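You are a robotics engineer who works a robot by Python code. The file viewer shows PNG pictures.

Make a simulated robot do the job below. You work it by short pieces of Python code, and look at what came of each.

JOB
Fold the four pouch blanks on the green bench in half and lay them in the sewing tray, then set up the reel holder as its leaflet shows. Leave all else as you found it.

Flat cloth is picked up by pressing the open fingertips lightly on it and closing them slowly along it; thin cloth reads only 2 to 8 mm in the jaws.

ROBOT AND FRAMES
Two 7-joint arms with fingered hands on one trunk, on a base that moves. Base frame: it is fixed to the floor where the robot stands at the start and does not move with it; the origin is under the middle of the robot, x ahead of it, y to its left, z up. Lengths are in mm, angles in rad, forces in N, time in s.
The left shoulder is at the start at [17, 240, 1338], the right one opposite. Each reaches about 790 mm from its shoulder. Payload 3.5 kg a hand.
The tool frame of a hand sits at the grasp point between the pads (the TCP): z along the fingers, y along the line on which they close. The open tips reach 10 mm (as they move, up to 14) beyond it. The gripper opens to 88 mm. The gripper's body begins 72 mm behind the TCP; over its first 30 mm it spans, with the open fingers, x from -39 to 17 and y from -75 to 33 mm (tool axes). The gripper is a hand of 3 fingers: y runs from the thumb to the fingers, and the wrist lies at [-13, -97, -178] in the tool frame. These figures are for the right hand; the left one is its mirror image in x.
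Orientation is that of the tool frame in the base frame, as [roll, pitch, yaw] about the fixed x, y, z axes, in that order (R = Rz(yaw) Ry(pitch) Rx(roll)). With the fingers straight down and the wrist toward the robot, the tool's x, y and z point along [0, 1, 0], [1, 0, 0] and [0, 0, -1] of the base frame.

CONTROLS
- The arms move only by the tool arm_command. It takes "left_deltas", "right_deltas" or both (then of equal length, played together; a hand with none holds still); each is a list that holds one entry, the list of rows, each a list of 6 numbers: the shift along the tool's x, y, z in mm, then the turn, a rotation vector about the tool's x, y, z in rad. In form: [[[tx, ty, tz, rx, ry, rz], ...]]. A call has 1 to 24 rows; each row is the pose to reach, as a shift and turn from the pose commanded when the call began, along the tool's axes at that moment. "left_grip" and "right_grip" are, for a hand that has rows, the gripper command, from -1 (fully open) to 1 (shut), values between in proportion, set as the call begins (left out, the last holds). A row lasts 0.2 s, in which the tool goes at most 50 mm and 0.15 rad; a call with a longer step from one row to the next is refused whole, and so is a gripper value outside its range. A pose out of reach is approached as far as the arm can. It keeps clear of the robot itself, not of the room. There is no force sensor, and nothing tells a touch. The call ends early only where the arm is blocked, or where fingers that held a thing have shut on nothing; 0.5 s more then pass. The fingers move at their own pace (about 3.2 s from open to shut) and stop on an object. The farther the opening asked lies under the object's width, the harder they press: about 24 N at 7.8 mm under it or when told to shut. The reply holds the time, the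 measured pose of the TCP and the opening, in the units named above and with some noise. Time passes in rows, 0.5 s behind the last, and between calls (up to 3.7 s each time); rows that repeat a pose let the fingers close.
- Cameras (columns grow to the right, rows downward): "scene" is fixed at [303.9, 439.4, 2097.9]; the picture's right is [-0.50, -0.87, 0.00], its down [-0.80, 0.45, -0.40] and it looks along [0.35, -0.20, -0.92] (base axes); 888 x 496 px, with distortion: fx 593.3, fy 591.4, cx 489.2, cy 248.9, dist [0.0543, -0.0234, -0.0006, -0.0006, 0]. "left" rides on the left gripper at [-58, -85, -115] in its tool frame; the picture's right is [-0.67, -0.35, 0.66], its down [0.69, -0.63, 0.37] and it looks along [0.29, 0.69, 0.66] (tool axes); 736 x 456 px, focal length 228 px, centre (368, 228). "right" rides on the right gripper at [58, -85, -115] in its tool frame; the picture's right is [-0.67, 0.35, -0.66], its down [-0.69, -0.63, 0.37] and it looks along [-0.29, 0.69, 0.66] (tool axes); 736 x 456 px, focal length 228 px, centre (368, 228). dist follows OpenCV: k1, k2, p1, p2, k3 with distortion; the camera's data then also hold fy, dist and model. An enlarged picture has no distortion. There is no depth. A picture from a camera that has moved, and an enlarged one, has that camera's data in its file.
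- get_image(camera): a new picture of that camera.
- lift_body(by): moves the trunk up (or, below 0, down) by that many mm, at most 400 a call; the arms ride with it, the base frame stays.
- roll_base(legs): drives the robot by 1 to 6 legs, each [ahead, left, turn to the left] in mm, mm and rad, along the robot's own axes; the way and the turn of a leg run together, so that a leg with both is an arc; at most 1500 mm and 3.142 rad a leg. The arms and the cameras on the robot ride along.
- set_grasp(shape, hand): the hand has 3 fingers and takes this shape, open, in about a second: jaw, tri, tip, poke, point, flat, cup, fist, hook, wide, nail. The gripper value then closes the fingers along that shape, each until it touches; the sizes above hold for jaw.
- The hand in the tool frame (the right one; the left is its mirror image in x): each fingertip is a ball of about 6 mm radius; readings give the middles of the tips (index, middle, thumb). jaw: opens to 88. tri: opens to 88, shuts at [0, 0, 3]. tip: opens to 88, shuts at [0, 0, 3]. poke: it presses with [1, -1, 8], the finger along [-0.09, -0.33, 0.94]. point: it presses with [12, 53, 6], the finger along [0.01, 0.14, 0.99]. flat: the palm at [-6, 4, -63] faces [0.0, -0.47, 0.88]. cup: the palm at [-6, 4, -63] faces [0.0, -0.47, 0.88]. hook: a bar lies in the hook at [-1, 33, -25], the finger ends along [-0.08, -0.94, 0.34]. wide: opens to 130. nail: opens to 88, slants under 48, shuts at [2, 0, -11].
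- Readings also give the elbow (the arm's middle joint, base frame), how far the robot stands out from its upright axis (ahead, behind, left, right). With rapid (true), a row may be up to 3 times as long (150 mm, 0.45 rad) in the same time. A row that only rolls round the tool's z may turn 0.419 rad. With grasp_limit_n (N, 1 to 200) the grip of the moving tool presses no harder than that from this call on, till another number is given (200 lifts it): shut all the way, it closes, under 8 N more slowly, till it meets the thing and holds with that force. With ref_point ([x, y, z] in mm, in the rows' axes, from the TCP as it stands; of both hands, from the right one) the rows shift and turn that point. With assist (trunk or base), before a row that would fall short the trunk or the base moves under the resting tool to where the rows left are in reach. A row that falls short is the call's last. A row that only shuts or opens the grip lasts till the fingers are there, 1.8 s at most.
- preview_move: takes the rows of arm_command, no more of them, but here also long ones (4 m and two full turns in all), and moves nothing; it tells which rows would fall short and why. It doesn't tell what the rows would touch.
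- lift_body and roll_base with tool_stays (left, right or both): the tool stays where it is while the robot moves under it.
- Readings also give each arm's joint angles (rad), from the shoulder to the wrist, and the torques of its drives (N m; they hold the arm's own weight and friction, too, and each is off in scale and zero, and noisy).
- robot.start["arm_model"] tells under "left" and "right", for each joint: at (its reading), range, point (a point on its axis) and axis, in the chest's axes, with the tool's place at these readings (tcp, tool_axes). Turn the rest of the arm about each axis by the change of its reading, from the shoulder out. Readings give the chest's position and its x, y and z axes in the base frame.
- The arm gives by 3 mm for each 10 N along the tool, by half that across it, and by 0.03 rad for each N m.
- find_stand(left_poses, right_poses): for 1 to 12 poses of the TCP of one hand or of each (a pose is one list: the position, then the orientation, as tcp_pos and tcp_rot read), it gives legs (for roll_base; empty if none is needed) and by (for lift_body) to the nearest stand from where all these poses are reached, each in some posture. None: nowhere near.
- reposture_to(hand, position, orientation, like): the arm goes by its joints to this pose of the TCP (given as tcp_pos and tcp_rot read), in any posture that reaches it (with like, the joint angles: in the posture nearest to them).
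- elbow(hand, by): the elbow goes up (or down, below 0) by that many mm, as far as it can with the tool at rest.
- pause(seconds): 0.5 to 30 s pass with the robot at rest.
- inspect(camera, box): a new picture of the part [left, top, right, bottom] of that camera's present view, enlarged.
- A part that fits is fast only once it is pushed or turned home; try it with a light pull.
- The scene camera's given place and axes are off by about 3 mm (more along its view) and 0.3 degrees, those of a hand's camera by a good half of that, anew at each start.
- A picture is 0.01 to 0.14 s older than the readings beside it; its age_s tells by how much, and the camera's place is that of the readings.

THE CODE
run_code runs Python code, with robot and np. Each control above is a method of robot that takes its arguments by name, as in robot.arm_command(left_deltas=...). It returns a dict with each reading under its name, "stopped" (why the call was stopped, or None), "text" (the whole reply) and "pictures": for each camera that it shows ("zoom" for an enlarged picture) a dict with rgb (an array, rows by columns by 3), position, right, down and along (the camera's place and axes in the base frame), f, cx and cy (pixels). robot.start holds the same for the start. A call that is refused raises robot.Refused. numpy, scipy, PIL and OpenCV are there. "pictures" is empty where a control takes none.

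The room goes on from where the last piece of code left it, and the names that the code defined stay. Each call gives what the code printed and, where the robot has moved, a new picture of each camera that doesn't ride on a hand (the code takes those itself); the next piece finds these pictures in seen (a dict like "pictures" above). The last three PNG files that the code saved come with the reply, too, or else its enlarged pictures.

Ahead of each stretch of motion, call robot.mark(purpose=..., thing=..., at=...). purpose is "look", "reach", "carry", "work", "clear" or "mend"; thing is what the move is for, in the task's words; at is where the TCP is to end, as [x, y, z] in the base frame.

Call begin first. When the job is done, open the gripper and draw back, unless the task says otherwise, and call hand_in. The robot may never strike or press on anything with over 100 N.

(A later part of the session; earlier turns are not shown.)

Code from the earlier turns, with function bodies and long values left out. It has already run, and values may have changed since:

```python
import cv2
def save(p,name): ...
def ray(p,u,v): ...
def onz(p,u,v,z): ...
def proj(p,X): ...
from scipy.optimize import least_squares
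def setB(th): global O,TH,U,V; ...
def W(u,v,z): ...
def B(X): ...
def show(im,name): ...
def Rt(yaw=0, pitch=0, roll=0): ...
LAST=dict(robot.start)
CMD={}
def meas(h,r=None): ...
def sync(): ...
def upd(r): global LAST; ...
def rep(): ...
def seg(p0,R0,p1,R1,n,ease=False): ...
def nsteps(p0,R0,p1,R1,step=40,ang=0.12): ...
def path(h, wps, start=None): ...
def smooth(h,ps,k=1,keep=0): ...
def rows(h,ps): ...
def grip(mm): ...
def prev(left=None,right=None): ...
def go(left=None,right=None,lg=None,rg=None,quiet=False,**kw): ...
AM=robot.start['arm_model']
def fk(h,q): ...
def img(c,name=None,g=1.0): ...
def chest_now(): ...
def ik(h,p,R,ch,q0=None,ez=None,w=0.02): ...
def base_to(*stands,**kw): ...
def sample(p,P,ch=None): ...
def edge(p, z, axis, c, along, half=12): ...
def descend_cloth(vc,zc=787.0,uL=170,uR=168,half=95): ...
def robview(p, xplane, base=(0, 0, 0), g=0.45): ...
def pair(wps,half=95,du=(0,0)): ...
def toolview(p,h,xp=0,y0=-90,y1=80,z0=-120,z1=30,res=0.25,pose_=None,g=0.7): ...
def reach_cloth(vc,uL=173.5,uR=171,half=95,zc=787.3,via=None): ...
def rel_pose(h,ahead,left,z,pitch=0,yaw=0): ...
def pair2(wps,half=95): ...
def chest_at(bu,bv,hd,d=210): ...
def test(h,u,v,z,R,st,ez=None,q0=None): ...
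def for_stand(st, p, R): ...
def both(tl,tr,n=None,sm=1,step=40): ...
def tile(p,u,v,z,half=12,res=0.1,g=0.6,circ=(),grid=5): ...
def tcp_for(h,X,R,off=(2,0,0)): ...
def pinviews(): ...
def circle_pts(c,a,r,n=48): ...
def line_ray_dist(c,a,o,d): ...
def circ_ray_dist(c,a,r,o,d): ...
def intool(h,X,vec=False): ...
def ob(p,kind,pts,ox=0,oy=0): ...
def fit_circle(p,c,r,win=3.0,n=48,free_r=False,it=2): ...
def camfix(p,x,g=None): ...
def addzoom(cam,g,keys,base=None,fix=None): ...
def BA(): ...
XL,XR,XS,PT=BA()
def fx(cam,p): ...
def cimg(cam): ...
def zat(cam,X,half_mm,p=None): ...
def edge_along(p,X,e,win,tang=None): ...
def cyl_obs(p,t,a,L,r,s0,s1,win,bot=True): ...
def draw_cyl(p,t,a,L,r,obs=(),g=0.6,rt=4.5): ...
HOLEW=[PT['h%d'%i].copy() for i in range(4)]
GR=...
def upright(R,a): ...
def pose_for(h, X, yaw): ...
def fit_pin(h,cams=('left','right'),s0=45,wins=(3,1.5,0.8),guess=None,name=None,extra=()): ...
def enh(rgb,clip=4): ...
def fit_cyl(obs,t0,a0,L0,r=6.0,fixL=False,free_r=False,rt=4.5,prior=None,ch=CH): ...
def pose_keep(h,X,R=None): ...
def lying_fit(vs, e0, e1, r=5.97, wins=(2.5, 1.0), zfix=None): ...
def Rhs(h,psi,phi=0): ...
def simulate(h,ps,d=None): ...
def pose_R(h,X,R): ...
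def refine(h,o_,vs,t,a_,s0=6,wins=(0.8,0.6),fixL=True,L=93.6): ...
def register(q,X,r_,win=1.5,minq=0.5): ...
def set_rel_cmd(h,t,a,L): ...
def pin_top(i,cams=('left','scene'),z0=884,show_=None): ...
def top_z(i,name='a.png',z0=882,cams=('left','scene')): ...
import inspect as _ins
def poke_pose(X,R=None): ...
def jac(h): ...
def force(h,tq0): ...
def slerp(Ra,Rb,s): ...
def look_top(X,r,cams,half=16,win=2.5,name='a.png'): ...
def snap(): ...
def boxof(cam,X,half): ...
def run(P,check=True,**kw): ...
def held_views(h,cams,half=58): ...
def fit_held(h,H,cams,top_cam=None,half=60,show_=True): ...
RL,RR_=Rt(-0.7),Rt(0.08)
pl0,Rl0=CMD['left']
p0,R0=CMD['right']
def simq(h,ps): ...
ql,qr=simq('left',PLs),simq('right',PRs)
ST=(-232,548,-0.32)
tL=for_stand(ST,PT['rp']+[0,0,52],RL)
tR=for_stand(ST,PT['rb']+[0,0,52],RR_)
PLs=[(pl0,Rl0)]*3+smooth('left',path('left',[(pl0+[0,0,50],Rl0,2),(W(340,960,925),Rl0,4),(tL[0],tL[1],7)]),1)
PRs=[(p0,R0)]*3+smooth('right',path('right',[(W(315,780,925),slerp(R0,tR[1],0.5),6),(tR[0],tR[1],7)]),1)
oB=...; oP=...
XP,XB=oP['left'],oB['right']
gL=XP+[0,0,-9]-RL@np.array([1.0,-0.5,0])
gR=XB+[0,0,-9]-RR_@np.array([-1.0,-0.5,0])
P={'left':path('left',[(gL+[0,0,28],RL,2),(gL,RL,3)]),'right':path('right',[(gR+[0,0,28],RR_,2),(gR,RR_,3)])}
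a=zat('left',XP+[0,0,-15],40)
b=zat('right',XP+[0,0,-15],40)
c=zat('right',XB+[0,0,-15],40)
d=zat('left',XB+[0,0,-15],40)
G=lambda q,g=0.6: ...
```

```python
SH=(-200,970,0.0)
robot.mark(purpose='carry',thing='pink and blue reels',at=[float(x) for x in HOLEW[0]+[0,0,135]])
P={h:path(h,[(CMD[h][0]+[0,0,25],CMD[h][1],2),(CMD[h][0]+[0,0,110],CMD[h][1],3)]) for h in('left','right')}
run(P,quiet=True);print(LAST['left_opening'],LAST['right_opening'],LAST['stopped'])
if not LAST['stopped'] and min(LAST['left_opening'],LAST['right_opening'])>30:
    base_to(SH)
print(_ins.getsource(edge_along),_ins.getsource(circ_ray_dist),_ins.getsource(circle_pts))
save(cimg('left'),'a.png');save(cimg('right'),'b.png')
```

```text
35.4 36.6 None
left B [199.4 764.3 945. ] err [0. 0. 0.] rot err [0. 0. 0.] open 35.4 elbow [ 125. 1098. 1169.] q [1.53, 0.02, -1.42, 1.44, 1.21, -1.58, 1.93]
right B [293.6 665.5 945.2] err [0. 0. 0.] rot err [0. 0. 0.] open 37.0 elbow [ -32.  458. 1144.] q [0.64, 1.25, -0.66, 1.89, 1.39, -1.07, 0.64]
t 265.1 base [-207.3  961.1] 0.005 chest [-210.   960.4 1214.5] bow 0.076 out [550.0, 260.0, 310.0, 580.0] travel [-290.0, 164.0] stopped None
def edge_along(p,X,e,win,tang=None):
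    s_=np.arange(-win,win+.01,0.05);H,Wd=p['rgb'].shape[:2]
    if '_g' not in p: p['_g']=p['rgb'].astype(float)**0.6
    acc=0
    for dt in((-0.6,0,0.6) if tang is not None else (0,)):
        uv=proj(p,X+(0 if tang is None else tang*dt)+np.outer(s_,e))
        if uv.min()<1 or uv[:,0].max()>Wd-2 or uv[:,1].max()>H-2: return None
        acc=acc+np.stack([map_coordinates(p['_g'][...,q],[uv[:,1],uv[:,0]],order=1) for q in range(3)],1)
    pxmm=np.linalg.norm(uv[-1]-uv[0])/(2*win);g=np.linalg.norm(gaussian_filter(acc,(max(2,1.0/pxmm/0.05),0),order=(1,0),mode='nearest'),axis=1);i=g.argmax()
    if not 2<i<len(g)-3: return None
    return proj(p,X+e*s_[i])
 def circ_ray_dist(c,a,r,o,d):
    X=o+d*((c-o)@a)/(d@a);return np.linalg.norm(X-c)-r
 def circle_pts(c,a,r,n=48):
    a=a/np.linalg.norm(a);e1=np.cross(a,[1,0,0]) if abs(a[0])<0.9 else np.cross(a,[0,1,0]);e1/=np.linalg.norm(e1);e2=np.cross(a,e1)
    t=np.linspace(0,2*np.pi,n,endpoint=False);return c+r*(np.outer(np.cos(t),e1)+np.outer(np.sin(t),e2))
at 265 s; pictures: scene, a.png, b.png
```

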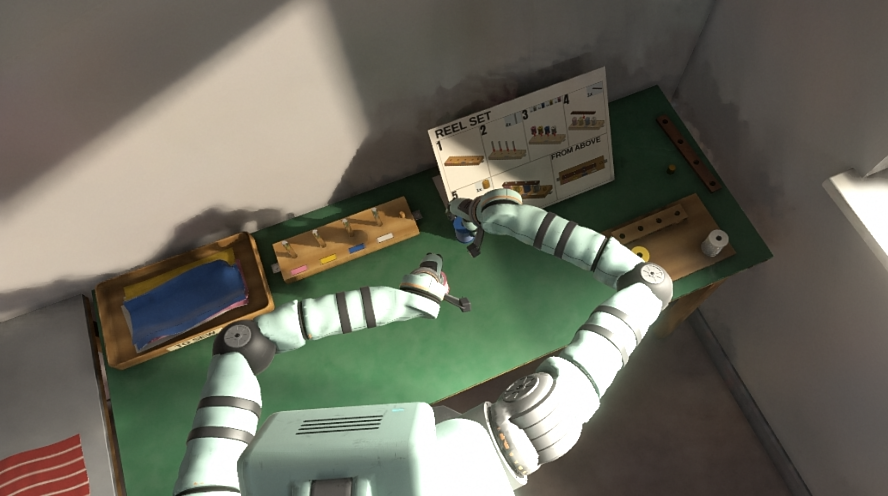

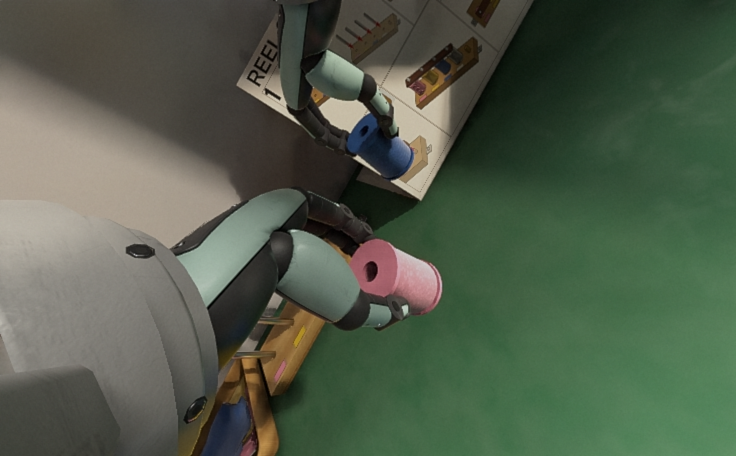

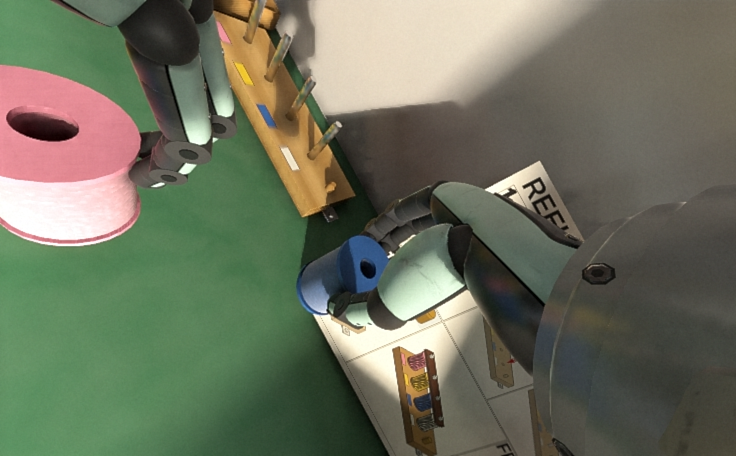

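```python
def ring_obs(q,c,a,r,phs,win):
    o=q['position'];w=(o-c)-a*((o-c)@a);w/=np.linalg.norm(w);n=np.cross(a,w);out=[]
    for ph in phs:
        e=w*np.cos(ph)+n*np.sin(ph);X=c+e*r;d=(X-o)/np.linalg.norm(X-o);tg=np.cross(a,e);nn=np.cross(d,tg);nn/=np.linalg.norm(nn)
        if (X-o)@q['along']<10: continue
        uv=edge_along(q,X,nn,win,tg*0.4)
        if uv is not None: out.append(uv)
    return out
def ring_res(q,uv,c,a,r):
    o,d=ray(q,*uv);X=o+d*((c-o)@a)/(d@a);e=X-c;n_=np.linalg.norm(e);e/=n_
    tg=np.cross(a,e);nn=np.cross(d,tg);nn/=np.linalg.norm(nn)
    return (n_-r)*abs(e@nn)
REEL=[(0,6.8,np.linspace(-np.pi,np.pi,24,endpoint=False)),(0,22,np.linspace(1.5,2*np.pi-1.5,26)),(56,22,np.linspace(-1.35,1.35,26))]
def fit_rings(vs,t,a,model=REEL,wins=(2.5,1.3,0.7)):
    a=a/np.linalg.norm(a)
    for win in wins:
        obs=[(q,uv,s_,r) for q in vs for s_,r,phs in model for uv in ring_obs(q,t+a*s_,a,r,phs,win)]
        def un(x):
            aa=np.array([x[3],x[4],-1.]);return x[:3],aa/np.linalg.norm(aa)
        def res(x):
            tt,aa=un(x);return [ring_res(q,uv,tt+aa*s_,aa,r) for q,uv,s_,r in obs]
        x0=list(t)+[a[0]/-a[2],a[1]/-a[2]]
        s=least_squares(res,x0,loss='soft_l1',f_scale=0.3,x_scale=[1,1,1,.02,.02]);s=least_squares(res,s.x,loss='cauchy',f_scale=0.2,x_scale=[1,1,1,.02,.02])
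        t,a=un(s.x)
    return t,a,float(np.median(abs(s.fun))),obs
def draw_rings(q,t,a,obs=(),model=REEL,g=0.6):
    im=np.ascontiguousarray((255*(q['rgb']/255.)**g).astype(np.uint8))
    for s_,r,_ in model: cv2.polylines(im,[np.round(proj(q,circle_pts(t+a*s_,a,r))*16).astype(np.int32)],True,(255,0,0),1,cv2.LINE_AA,4)
    for o in obs:
        if o[0] is q: cv2.circle(im,(int(round(o[1][0])),int(round(o[1][1]))),2,(0,255,255),-1)
    return im
def held_reel(h,cams,wins=(3,1.5,0.7),reg=None):
    g=GR[h];p,R=meas(h);t=p+R@g['t'];a=R@g['a'];vs=[]
    for c in cams:
        q=zat(c,t+a*(28 if reg is None else 36),36 if reg is None else 44)
        if reg is not None: reg(q,c)
        vs.append(q)
    t,a,e,obs=fit_rings(vs,t,a,wins=wins)
    print(h,'top',B(t),'tilt',np.round(1000*np.array([a@U,a@V])),'bottom',B(t+a*56),'res',round(e,2),'tool',intool(h,t),np.round(1000*intool(h,a,True)))
    GR[h]=dict(t=intool(h,t),a=intool(h,a,True),L=56.)
    return t,a,np.hstack([draw_rings(q,t,a,obs)[:456,:736] for q in vs])
GR['left']=dict(t=np.array([0.8,-2.0,-9.]),a=np.array([0,0,1.]),L=56.)
GR['right']=dict(t=np.array([-1.0,-1.0,-9.]),a=np.array([0,0,1.]),L=56.)
_,_,i1=held_reel('left',['left','right']);_,_,i2=held_reel('right',['right','left'])
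show(np.vstack([i1,i2]),'a.png')
PTOP=[]
for i in range(4): PTOP.append(top_z(i,name=None,cams=('scene','right')))
```

```text
left top [198.8 765.7 953.4] tilt [-19. -31.] bottom [197.7 764.  897.5] res 0.12 tool [ 1.1 -1.1 -8.4] [-36.  -0. 999.]
right top [295.3 663.7 953.4] tilt [-4. -3.] bottom [295.1 663.5 897.4] res 0.13 tool [-2.4  0.9 -8.2] [  -1.   -5. 1000.]
scene q 1.0 [1.1 0.1] scene q 1.0 [0.9 0.3] right q 0.85 [ 0.8 -0.4] top [444.4 970.6 881.5] [0.1, 0.1]
scene q 1.0 [0.4 0.2] right q 0.98 [ 0.4 -0.4] top [443.9 900.4 881.6] [0.1, 0.1]
scene q 1.0 [ 0.9 -0. ] right q 0.96 [ 0.9 -0.4] top [444.3 830.  881.6] [0.1, 0.1]
at 265 s; pictures: a.png
```

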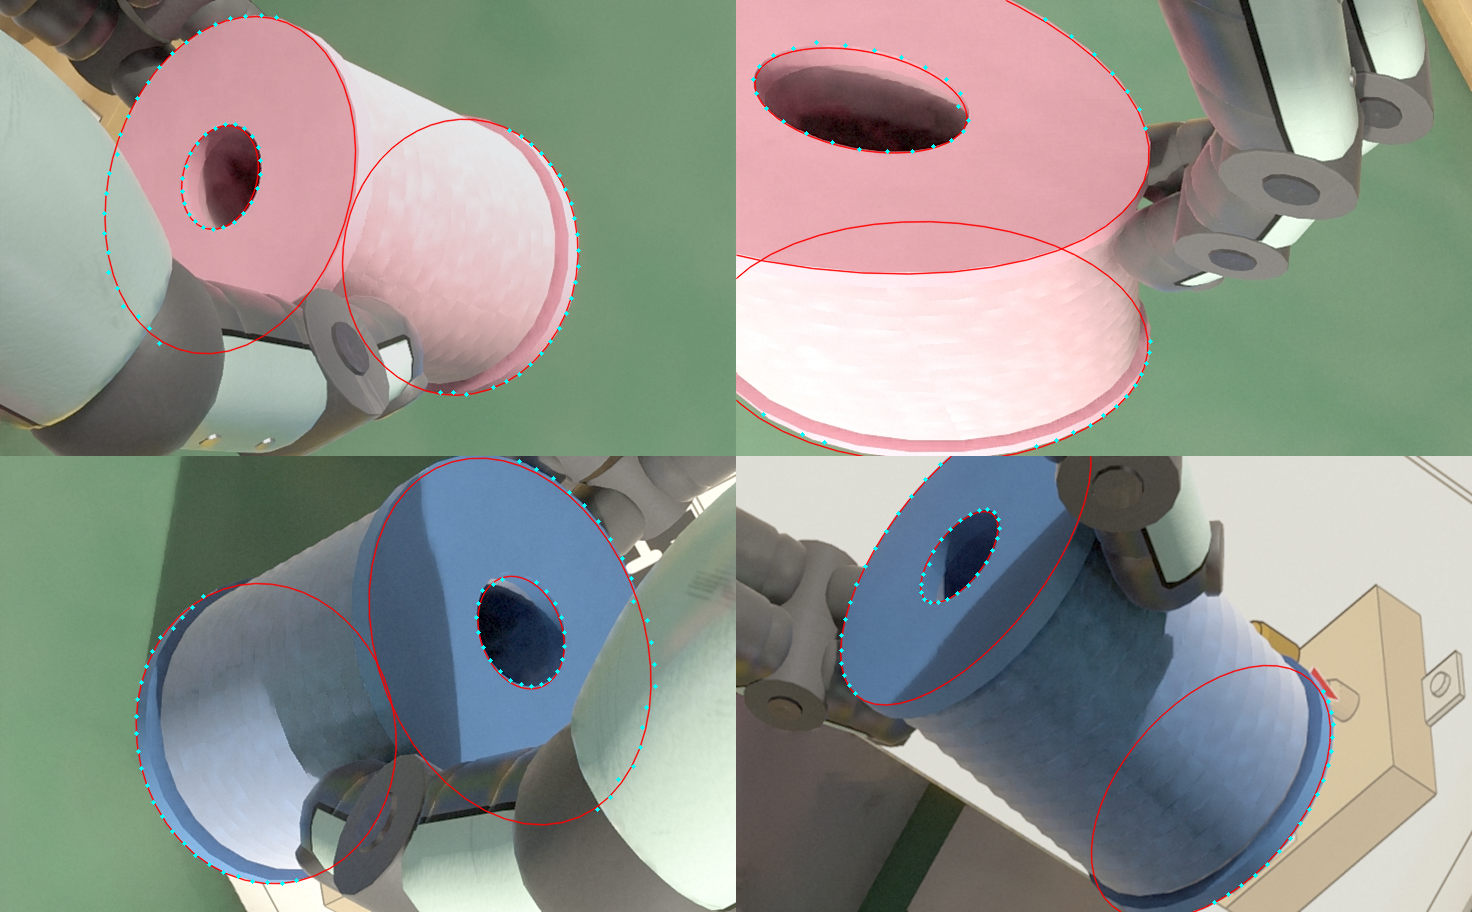

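```python
PINT=[W(444.2,1040.4,881.7),W(444.2,970.5,881.7),W(443.8,900.3,881.7),W(444.2,830.0,881.7)]
pl_,Rl_=pose_for('left',PINT[0]+[0,0,13],-0.45);pr_,Rr_=pose_for('right',PINT[2]+[0,0,13],0.35)
robot.mark(purpose='carry',thing='pink reel to pin 1, blue reel to pin 3',at=[float(x) for x in pl_])
P=both([(W(300,925,952),Rl_,5),(pl_+[0,0,6]-U*15-V*10,Rl_,5),(pl_,Rl_,2)],[(W(325,785,952),Rr_,5),(pr_+[0,0,6]-U*15-V*10,Rr_,5),(pr_,Rr_,2)],sm=2)
print([int(np.linalg.norm(a+Ra@[-58,-85,-115]-b-Rb@[58,-85,-115])) for (a,Ra),(b,Rb) in zip(P['left'],P['right'])])
run(P)
def reg_to(i):
    def f(q,c):
        X=PINT[i];ff=fit_circle(q,X,4.5,win=2.0);print('  ',c,'pin',i+1,ff and (np.round(B(ff[0])-B(X),1)[:2].tolist(),round(ff[2],2)))
    return f
tl,al,i1=held_reel('left',['left','right'],wins=(1.5,0.7),reg=reg_to(0));tr,ar,i2=held_reel('right',['right','left'],wins=(1.5,0.7),reg=reg_to(2))
show(np.vstack([i1,i2]),'a.png');save(cimg('left'),'b.png');save(cimg('right'),'c.png')
```

```text
[102, 98, 96, 97, 97, 97, 96, 95, 93, 93, 93, 93]
left B [ 445.3 1040.2  942.1] err [ 0.4  1.1 -0.1] rot err [-4. -1.  2.] open 35.4 elbow [ 135. 1266. 1172.] q [1.37, 0.56, -1.3, 1.09, 1.4, -0.95, 0.72]
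right B [442.6 902.6 942.4] err [ 0.4  0.4 -0.1] rot err [ 1. -0.  0.] open 37.0 elbow [ 127.  677. 1117.] q [1.18, 0.45, -0.88, 1.11, 1.15, -1.23, 0.82]
t 268.6 base [-207.3  961. ] 0.005 chest [-208.5  962.4 1215.1] bow 0.077 out [700.0, 260.0, 370.0, 360.0] travel [-290.0, 164.0] stopped None
   left pin 1 ([1.0, -1.3], 0.5)
   right pin 1 ([-0.4, -0.4], 0.46)
left top [ 444.8 1041.4  950.6] tilt [ 3. -1.] bottom [ 445.  1041.4  894.6] res 0.14 tool [ 1.1 -1.  -8.5] [-33.   0. 999.]
   right pin 3 ([-0.5, -0.7], 0.44)
   left pin 3 ([-1.6, 1.4], 0.52)
right top [444.  900.8 950.8] tilt [ 2. -2.] bottom [444.1 900.6 894.8] res 0.13 tool [-2.2  0.7 -8.4] [  -5.   -5. 1000.]
at 269 s; pictures: scene, a.png, b.png, c.png
```

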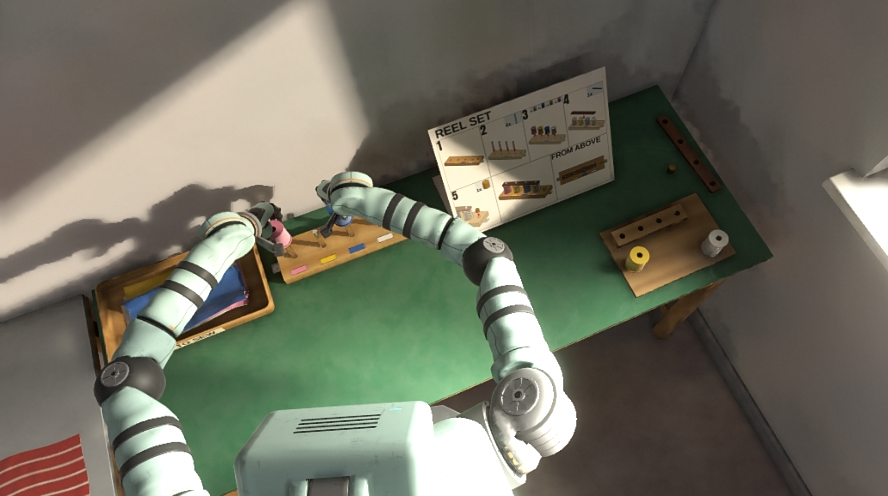

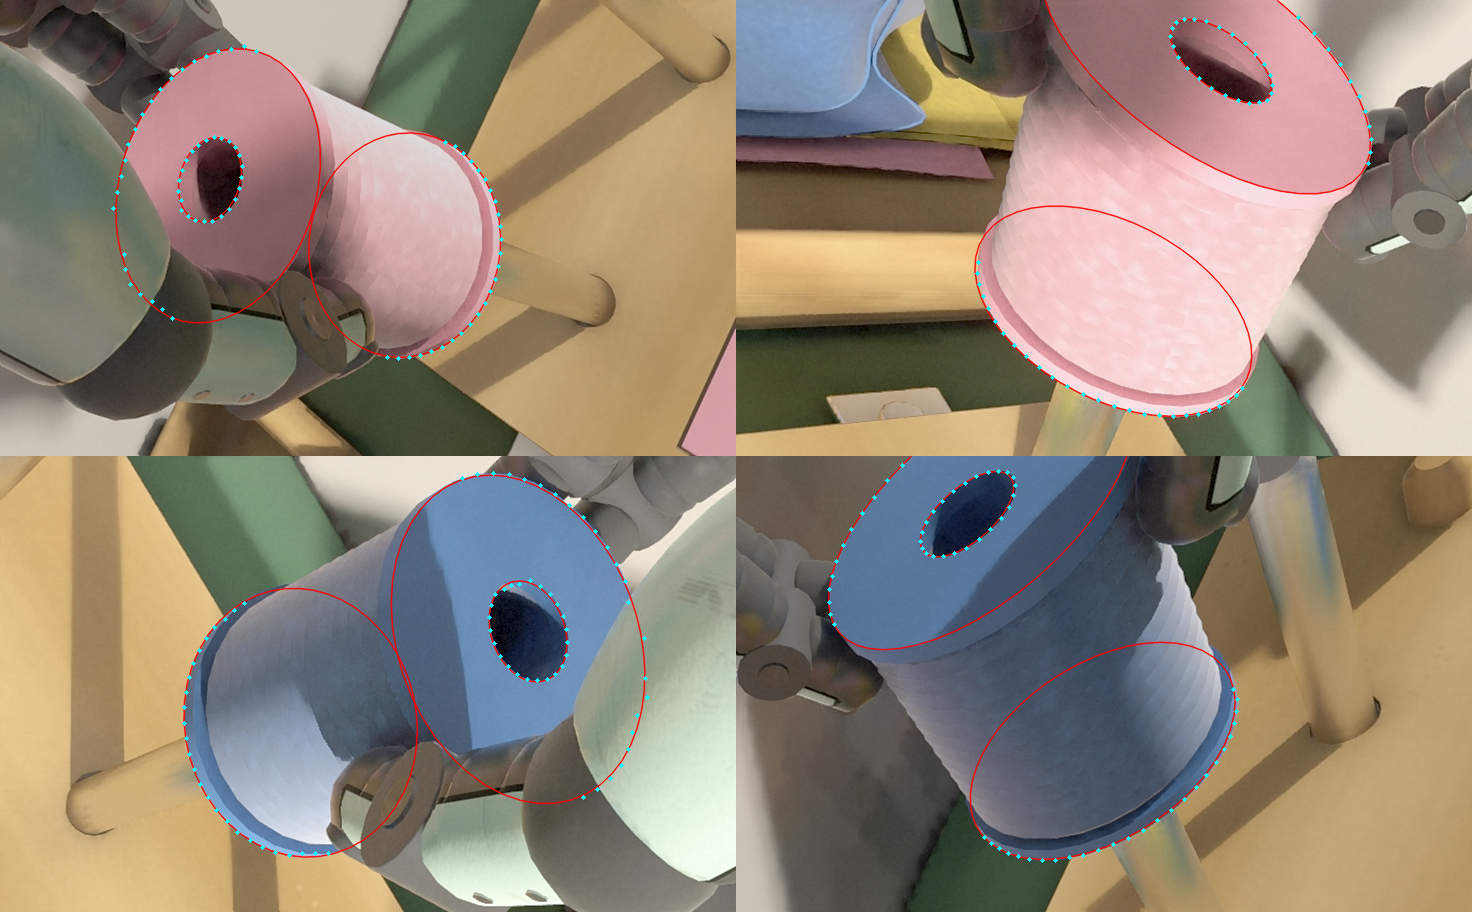

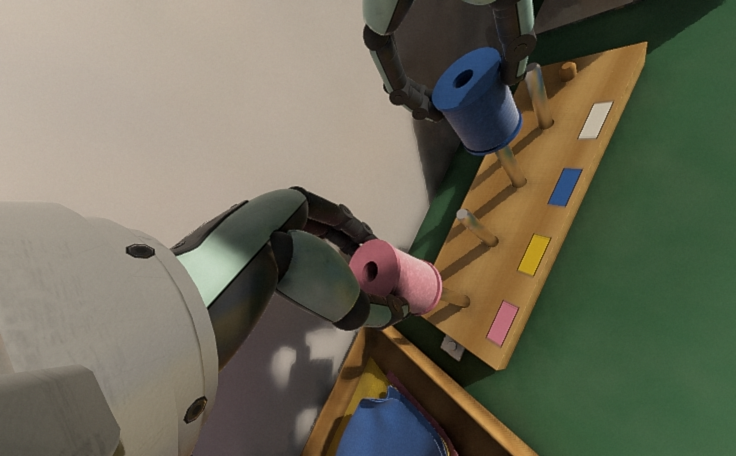

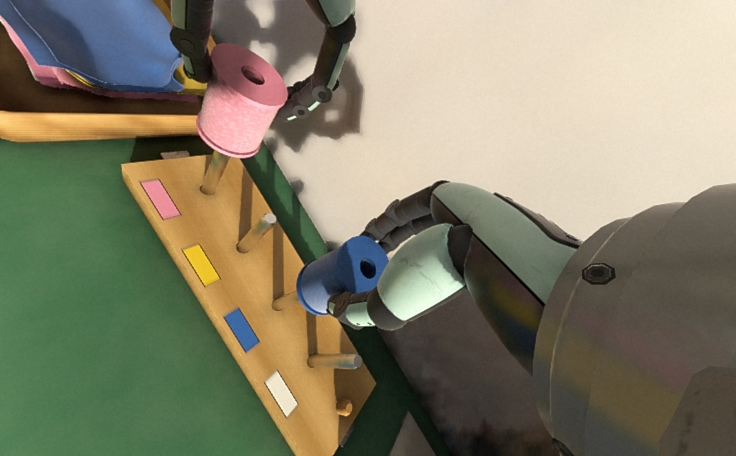

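```python
o_,_=look_top(PINT[1],4.5,('left','right','scene'),name=None)
bias=(o_['left']+o_['right'])/2-PINT[1];print(B(PINT[1]+bias)-B(PINT[1]))
set_rel_cmd('left',tl-bias,al,56.);set_rel_cmd('right',tr-bias,ar,56.)
def reel_path(h,i):
    p1,R1=pose_R(h,PINT[i]+[0,0,4],CMD[h][1]);p2,R2=pose_R(h,PINT[i]+[0,0,-12],R1)
    return path(h,[(p1,R1,2),(p2,R1,3)])
run({'left':reel_path('left',0),'right':reel_path('right',2)})
tl,al,i1=held_reel('left',['left','right'],wins=(2.5,1.3,0.7),reg=lambda q,c:0);tr,ar,i2=held_reel('right',['right','left'],wins=(2.5,1.3,0.7),reg=lambda q,c:0)
show(np.vstack([i1,i2]),'a.png')
```

```text
left q 0.9 off [-0.8 -0.4] | right q 0.96 off [-0.2 -0.5] | scene q 1.0 off [-0.1  0.1] | 
[-0.5 -0.4  0. ]
left B [ 444.1 1038.9  917.3] err [ 0.3  1.2 -0. ] rot err [-1.  3.  2.] open 36.1 elbow [ 133. 1259. 1159.] q [1.34, 0.53, -1.3, 1.04, 1.37, -0.92, 0.69]
right B [441.9 901.4 917.6] err [0.4 0.1 0.3] rot err [-2. -2.  0.] open 37.0 elbow [ 122.  681. 1106.] q [1.15, 0.43, -0.9, 1.07, 1.1, -1.17, 0.79]
t 270.6 base [-207.3  961. ] 0.005 chest [-208.6  962.3 1215.1] bow 0.077 out [700.0, 260.0, 360.0, 360.0] travel [-290.0, 164.0] stopped None
left top [ 442.8 1039.5  926.1] tilt [30. 35.] bottom [ 444.4 1041.4  870.2] res 0.16 tool [ 0.3 -1.5 -8.8] [  11.   17. 1000.]
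right top [443.1 899.8 926.1] tilt [ 5. -4.] bottom [443.3 899.6 870.1] res 0.14 tool [-1.9  0.6 -8.5] [  -7.   -2. 1000.]
at 271 s; pictures: scene, a.png
```

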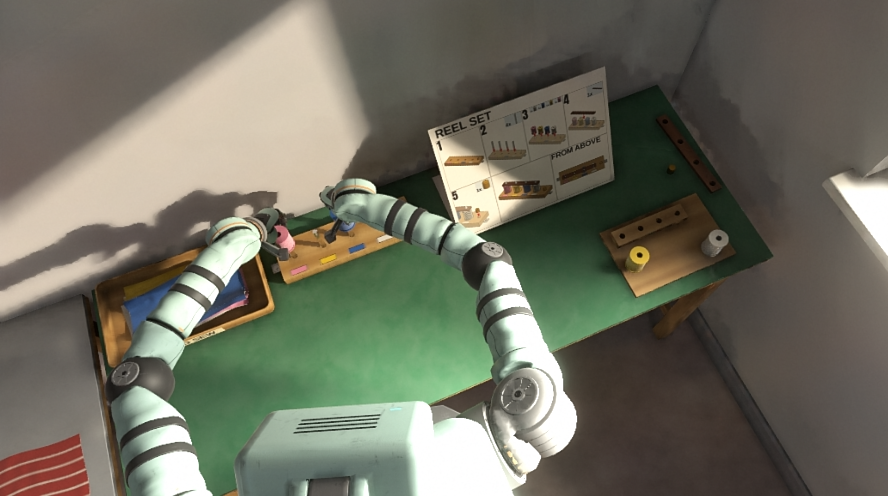

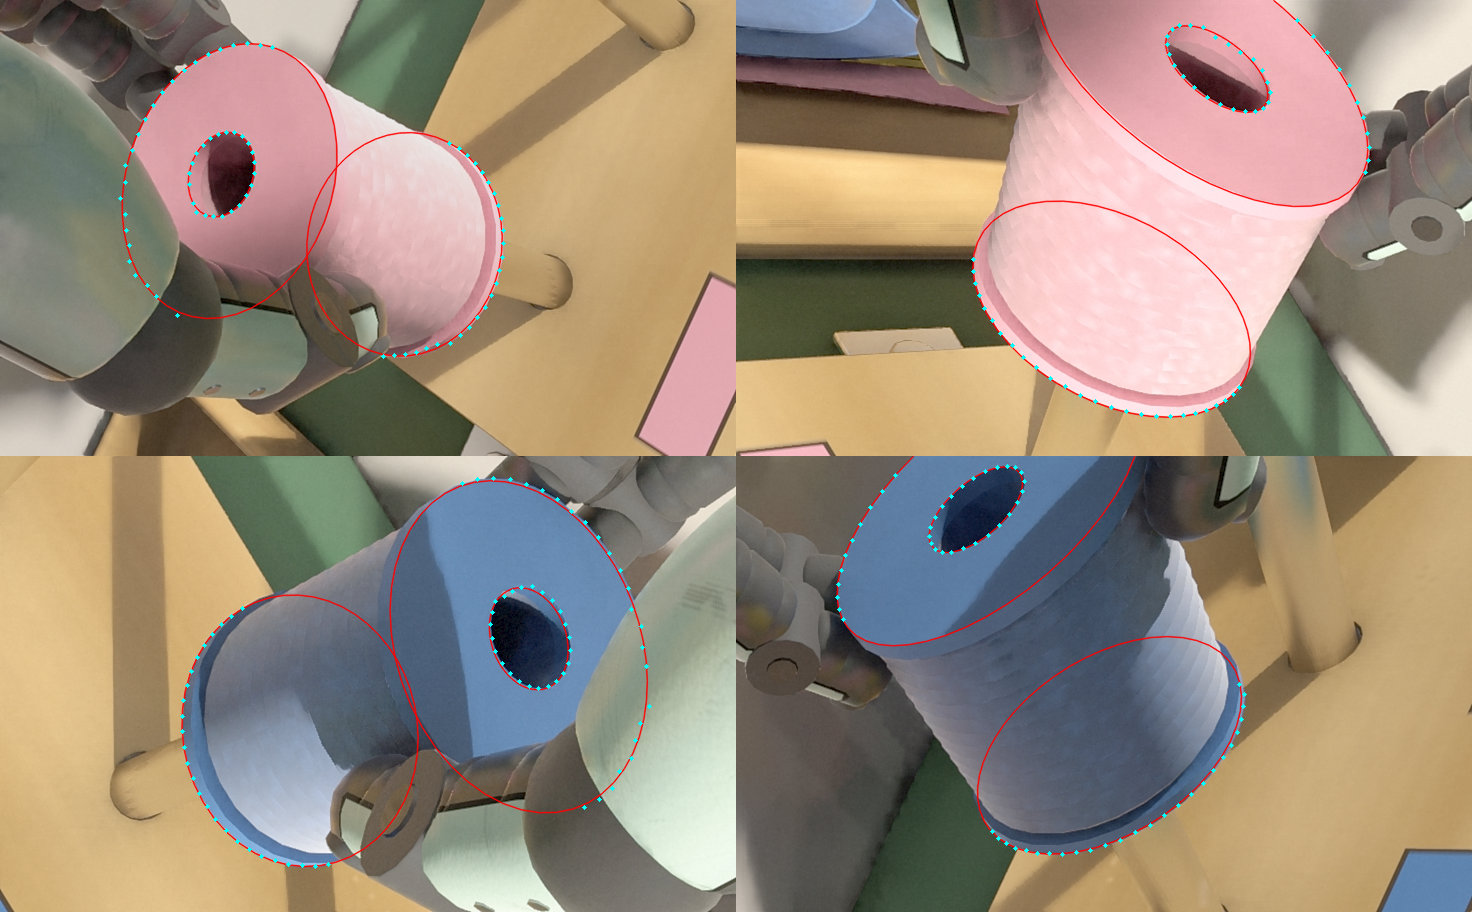

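```python
set_rel_cmd('left',tl-bias,al,56.);set_rel_cmd('right',tr-bias,ar,56.)
def reel_down(h,i):
    X=HOLEW[i]+U*0.3
    p1,R1=pose_R(h,X+[0,0,48],CMD[h][1]);p2,R2=pose_R(h,X+[0,0,-0.3],R1)
    return path(h,[(p1,R1,2),(p2+[0,0,7],R1,4),(p2,R1,2)])
P={'left':reel_down('left',0),'right':reel_down('right',2)}
robot.mark(purpose='carry',thing='reels down on their pins',at=[float(x) for x in P['left'][-1][0]])
run(P)
tl,al,i1=held_reel('left',['left','right'],wins=(2.5,1.3,0.7),reg=lambda q,c:0);tr,ar,i2=held_reel('right',['right','left'],wins=(2.5,1.3,0.7),reg=lambda q,c:0)
show(np.vstack([i1,i2]),'a.png')
```

```text
left B [ 443.8 1038.6  853.1] err [0.2 0.8 0.2] rot err [-1. -1.  2.] open 36.1 elbow [ 128. 1235. 1124.] q [1.26, 0.42, -1.32, 0.84, 1.4, -0.76, 0.52]
right B [441.7 901.5 853.4] err [0.4 0.1 0.6] rot err [-1.  2.  0.] open 37.0 elbow [ 114.  700. 1082.] q [1.1, 0.35, -0.92, 0.9, 1.03, -0.99, 0.68]
t 273.4 base [-207.3  961. ] 0.005 chest [-208.5  962.3 1214. ] bow 0.077 out [700.0, 260.0, 340.0, 340.0] travel [-290.0, 164.0] stopped None
left top [ 442.6 1039.6  862.3] tilt [10.  1.] bottom [ 443.2 1039.7  806.3] res 0.19 tool [ 0.4 -1.6 -9.2] [  14.   23. 1000.]
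right top [442.4 899.9 862. ] tilt [ 3. -3.] bottom [442.6 899.8 806. ] res 0.22 tool [-1.6  0.2 -8.6] [ -13.    4. 1000.]
at 273 s; pictures: scene, a.png
```

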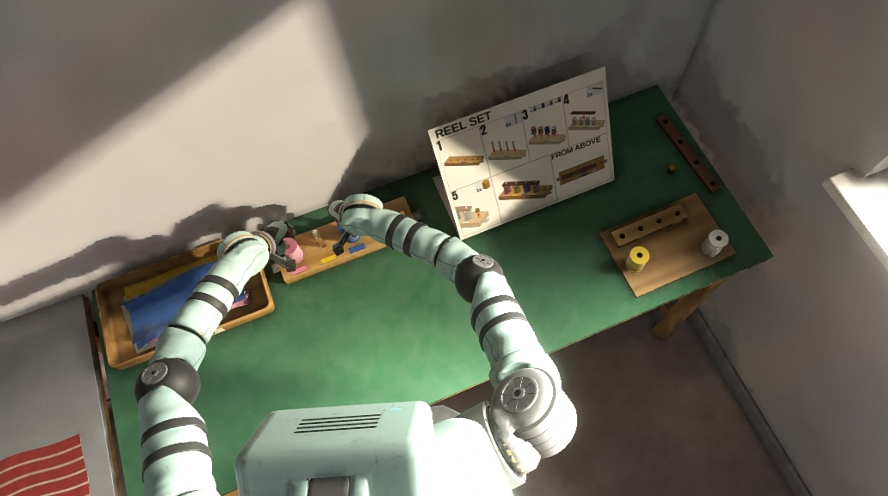

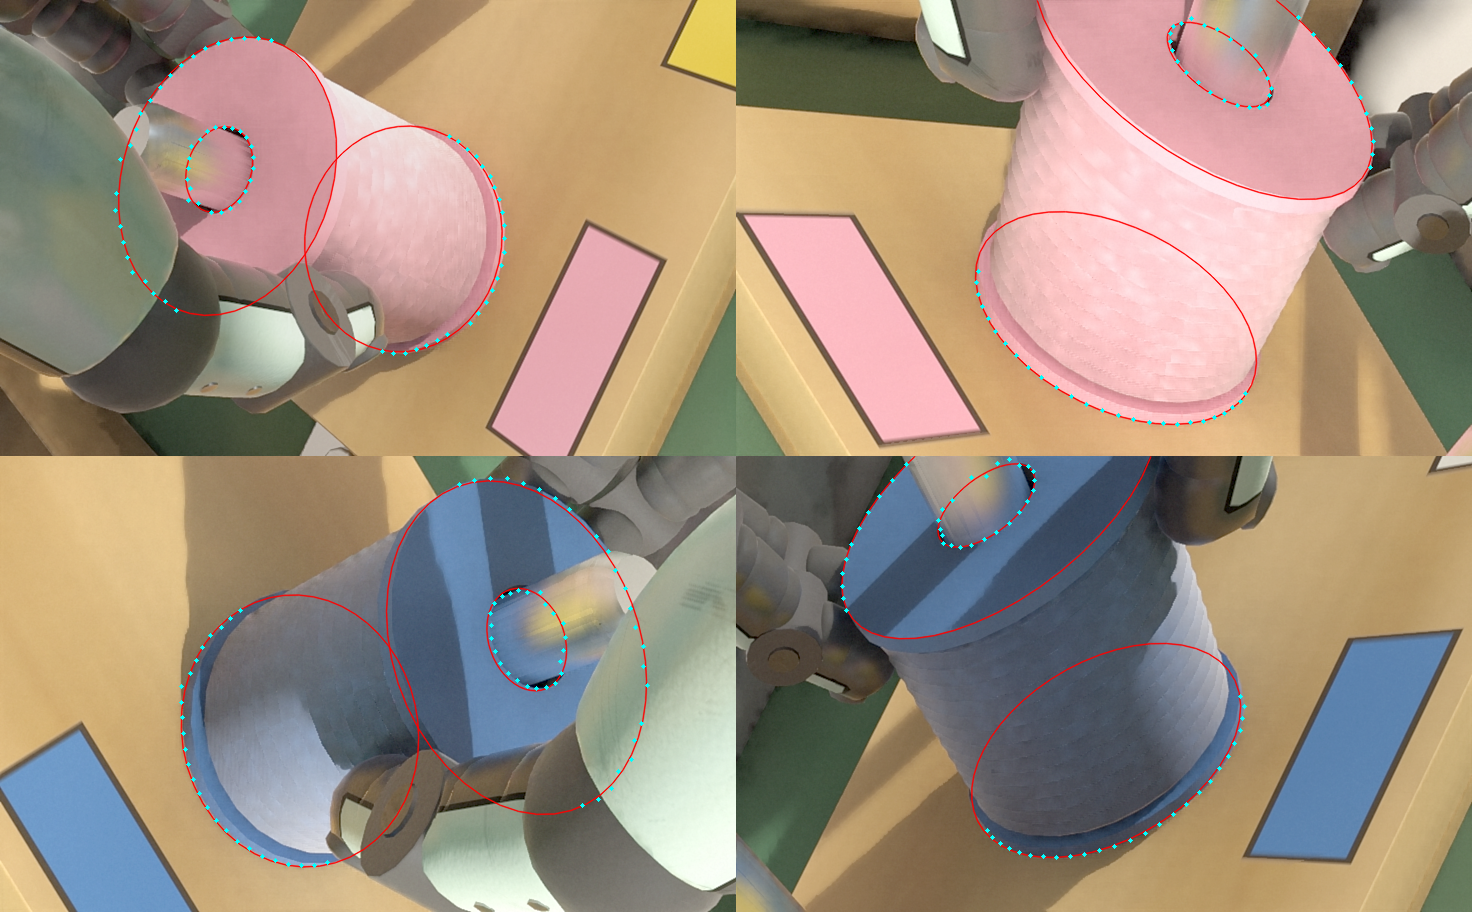

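```python
ps=cimg('scene');Xy=onz(ps,639,255,844.1);print(B(Xy))
q=zat('scene',Xy,40);f=fit_circle(q,Xy,22,win=6);f=fit_circle(q,f[0],22,win=2);print(B(f[0]),f[2]);print('moved by',np.linalg.norm(f[0]-PT['ry']).round(1));PT['ry0']=PT['ry'].copy();PT['ry']=f[0]
_,i1=look_top(PT['ry'],22,('scene',),half=30,name=None);_,i2=look_top(PT['rw'],22,('scene',),half=30,name=None);show(np.hstack([i1,i2]),'a.png')
ST=(-232,560,-0.32)
RL,RR_=Rt(-0.65),Rt(-0.1)
tL=for_stand(ST,PT['ry']+[0,0,52],RL);tR=for_stand(ST,PT['rw']+[0,0,52],RR_)
pl0,Rl0=CMD['left'];p0,R0=CMD['right']
PLs=[(pl0,Rl0)]*3+smooth('left',path('left',[(pl0+[0,0,58],Rl0,3),(W(345,985,922),Rl0,4),(tL[0],tL[1],5)]),1)
PRs=[(p0,R0)]*3+smooth('right',path('right',[(p0+[0,0,58],R0,3),(W(345,830,922),R0,4),(tR[0],tR[1],5)]),1)
for (a,Ra),(b,Rb) in zip(PLs,PRs): print(B(a).round(),B(b).round(),'cams',np.linalg.norm(a+Ra@[-58,-85,-115]-b-Rb@[58,-85,-115]).round())
ql,qr=simq('left',PLs),simq('right',PRs)
for z in(896,836,950):
    test('left',*B(PT['ry'])[:2],z,RL,(*ST,120),q0=ql);test('right',78.7,124.7,z,RR_,(*ST,120),q0=qr)
prev(PLs,PRs);None
```

```text
[113.5 312.1 844.1]
[112.8 310.7 844.1] 0.9791666666666666
moved by 30.1
scene q 0.98 off [-0. -0.] | 
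scene q 0.94 off [-0.2 -0.1] | 
[ 444. 1038.  853.] [441. 901. 853.] cams 97.0
[ 444. 1038.  853.] [441. 901. 853.] cams 97.0
[ 444. 1038.  853.] [441. 901. 853.] cams 97.0
[ 444. 1038.  872.] [441. 901. 872.] cams 97.0
[ 444. 1038.  892.] [441. 901. 892.] cams 97.0
[ 437. 1034.  907.] [435. 897. 907.] cams 98.0
[ 419. 1025.  914.] [417. 884. 914.] cams 102.0
[ 394. 1011.  916.] [393. 866. 916.] cams 106.0
[370. 998. 919.] [369. 848. 919.] cams 111.0
[344. 981. 920.] [345. 825. 920.] cams 115.0
[316. 955. 917.] [321. 794. 917.] cams 117.0
[287. 925. 912.] [297. 757. 912.] cams 119.0
[257. 895. 906.] [274. 721. 907.] cams 121.0
[228. 865. 901.] [250. 684. 901.] cams 123.0
[199. 835. 896.] [226. 648. 896.] cams 125.0
left (np.float64(112.75154254217576), np.float64(310.74656207261427), 896) (-232, 560, -0.32, 120) err 0.0 q [1.31, 0.19, -1.44, 1.64, 1.05, -1.65, 1.99] elbow [ 147.  644. 1115.]
right (78.7, 124.7, 896) (-232, 560, -0.32, 120) err 0.0 q [0.39, 1.34, -0.66, 2.08, 1.04, -0.98, 1.01] elbow [-282.   27. 1142.]
left (np.float64(112.75154254217576), np.float64(310.74656207261427), 836) (-232, 560, -0.32, 120) err 0.0 q [1.23, 0.14, -1.53, 1.51, 0.9, -1.5, 1.96] elbow [ 133.  642. 1087.]
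right (78.7, 124.7, 836) (-232, 560, -0.32, 120) err 0.0 q [0.33, 1.21, -0.71, 1.96, 0.88, -0.9, 0.96] elbow [-280.   40. 1101.]
left (np.float64(112.75154254217576), np.float64(310.74656207261427), 950) (-232, 560, -0.32, 120) err 0.0 q [1.4, 0.22, -1.36, 1.72, 1.2, -1.75, 2.02] elbow [ 158.  642. 1146.]
right (78.7, 124.7, 950) (-232, 560, -0.32, 120) err 0.0 q [0.46, 1.46, -0.62, 2.16, 1.2, -1.04, 1.03] elbow [-283.   20. 1180.]
every row is in reach
left fingertips at the last pose, as now bent (base frame): [[759.0, 381.0, 893.0], [764.0, 394.0, 894.0], [716.0, 407.0, 893.0]]
right fingertips at the last pose, as now bent (base frame): [[770.0, 214.0, 894.0], [771.0, 199.0, 894.0], [721.0, 203.0, 895.0]]
at 273 s; pictures: scene, a.png
```

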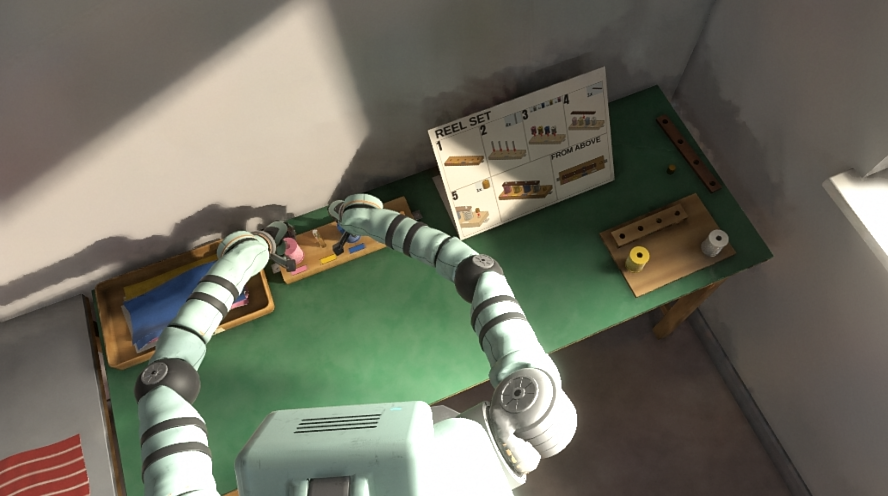

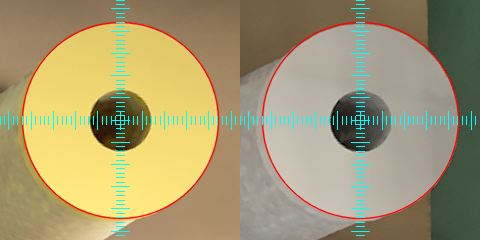

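```python
robot.mark(purpose='clear',thing='pink and blue reels',at=[float(x) for x in tL[0]])
run({'left':PLs,'right':PRs},lg=grip(62),rg=grip(62),quiet=True)
if not LAST['stopped']:
    robot.mark(purpose='reach',thing='yellow and white reels',at=[float(x) for x in PT['ry']+[0,0,52]])
    base_to(ST)
    oP,i1=look_top(PT['ry'],22,('left','right','scene'),half=30,name=None)
    oB,i2=look_top(PT['rw'],22,('left','right','scene'),half=30,name=None)
    show(np.vstack([i1,i2]),'a.png');save(cimg('right'),'b.png');save(cimg('left'),'c.png')
```

```text
left B [112.4 314.4 896.6] err [0. 0. 0.] rot err [0. 0. 0.] open 63.7 elbow [ 150.  650. 1121.] q [1.32, 0.19, -1.45, 1.66, 1.05, -1.65, 2.01]
right B [ 78.8 127.8 896.6] err [0. 0. 0.] rot err [0. 0. 0.] open 61.0 elbow [-282.   31. 1146.] q [0.38, 1.36, -0.66, 2.1, 1.03, -0.98, 1.02]
t 281.0 base [-230.9  566.3] -0.318 chest [-234.4  563.8 1214.7] bow 0.075 out [490.0, 260.0, 300.0, 600.0] travel [-290.0, 164.0] stopped None
left q 0.92 off [ 0.  -0.2] | right q 0.9 off [ 0.2 -0.2] | scene q 0.35 off [-0.1 -1.6] | 
left q 0.94 off [-0.  -0.1] | right q 0.71 off [ 0.  -0.2] | scene q 0.96 off [-0.2 -0.1] |
at 281 s; pictures: scene, a.png, b.png, c.png
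```

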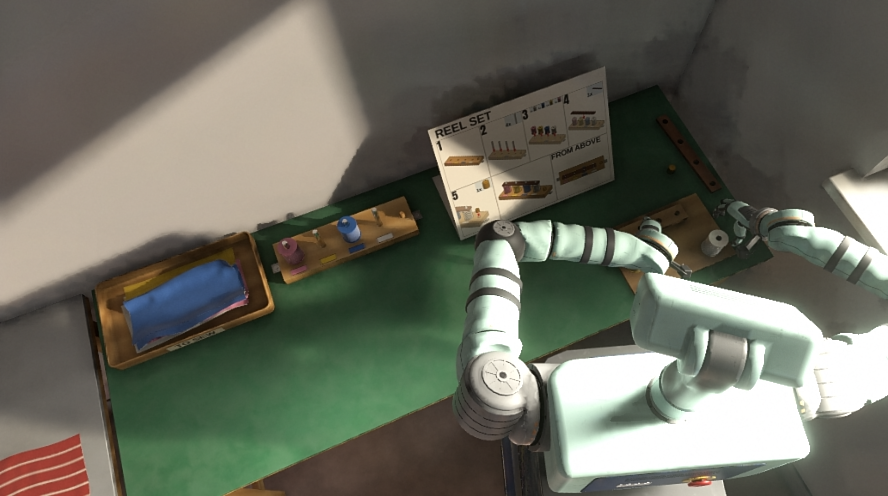

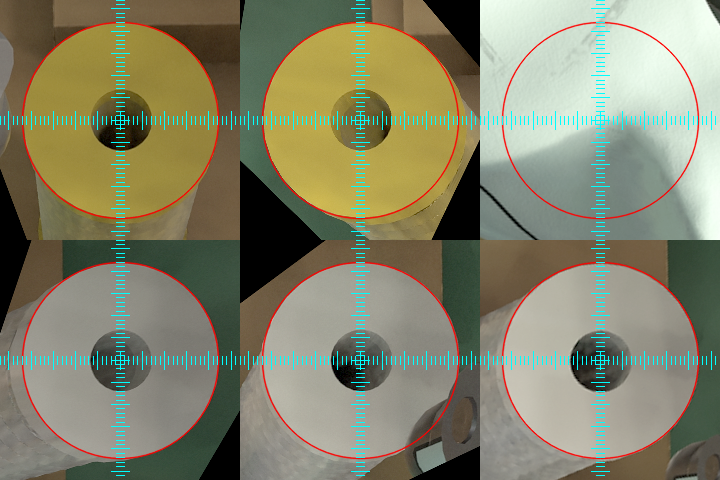

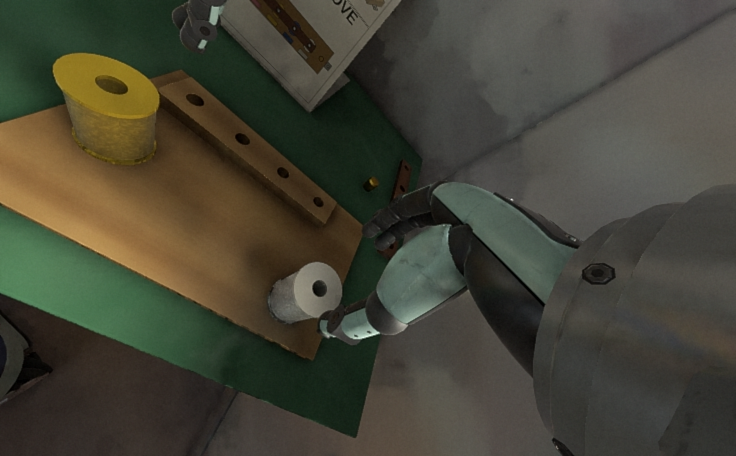

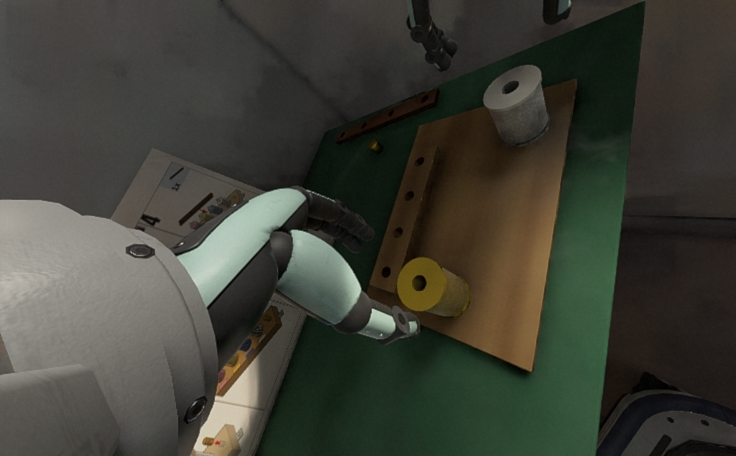

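```python
XP,XB=oP['left'],oB['right']
gL=XP+[0,0,-9]-RL@np.array([1.0,-0.5,0]);gR=XB+[0,0,-9]-RR_@np.array([-1.0,-0.5,0])
P={'left':path('left',[(gL+[0,0,28],RL,2),(gL,RL,3)]),'right':path('right',[(gR+[0,0,28],RR_,2),(gR,RR_,3)])}
run(P,quiet=True)
oP2,i1=look_top(XP,22,('left',),half=30,name=None);oB2,i2=look_top(XB,22,('right',),half=30,name=None)
print(intool('left',oP2['left']),intool('right',oB2['right']))
ok=np.linalg.norm(oP2['left']-XP)<1.5 and np.linalg.norm(oB2['right']-XB)<1.5
if ok:
    run({'left':[CMD['left']]*5,'right':[CMD['right']]*5},lg=1,rg=1,grasp_limit_n=10,quiet=True)
print(LAST['left_opening'],LAST['right_opening'],LAST['left_fingertips'],LAST['right_fingertips'])
a=zat('left',XP+[0,0,-15],40);b=zat('right',XP+[0,0,-15],40);c=zat('right',XB+[0,0,-15],40);d=zat('left',XB+[0,0,-15],40)
show(np.vstack([np.hstack([G(a),G(b)]),np.hstack([G(c),G(d)])]),'a.png')
```

```text
left q 0.6 off [0.  0.3] | 
right q 0.65 off [0.1 0. ] | 
[-0.3 -1.  -8.7] [-2.  -0.6 -8.8]
35.4 37.3 [[-5.9, 22.9, 3.2], [9.2, 20.7, 3.1], [-0.1, -26.7, 2.7]] [[5.7, 22.9, 3.8], [-9.5, 22.7, 3.3], [-0.4, -25.6, 1.8]]
at 286 s; pictures: scene, a.png
```

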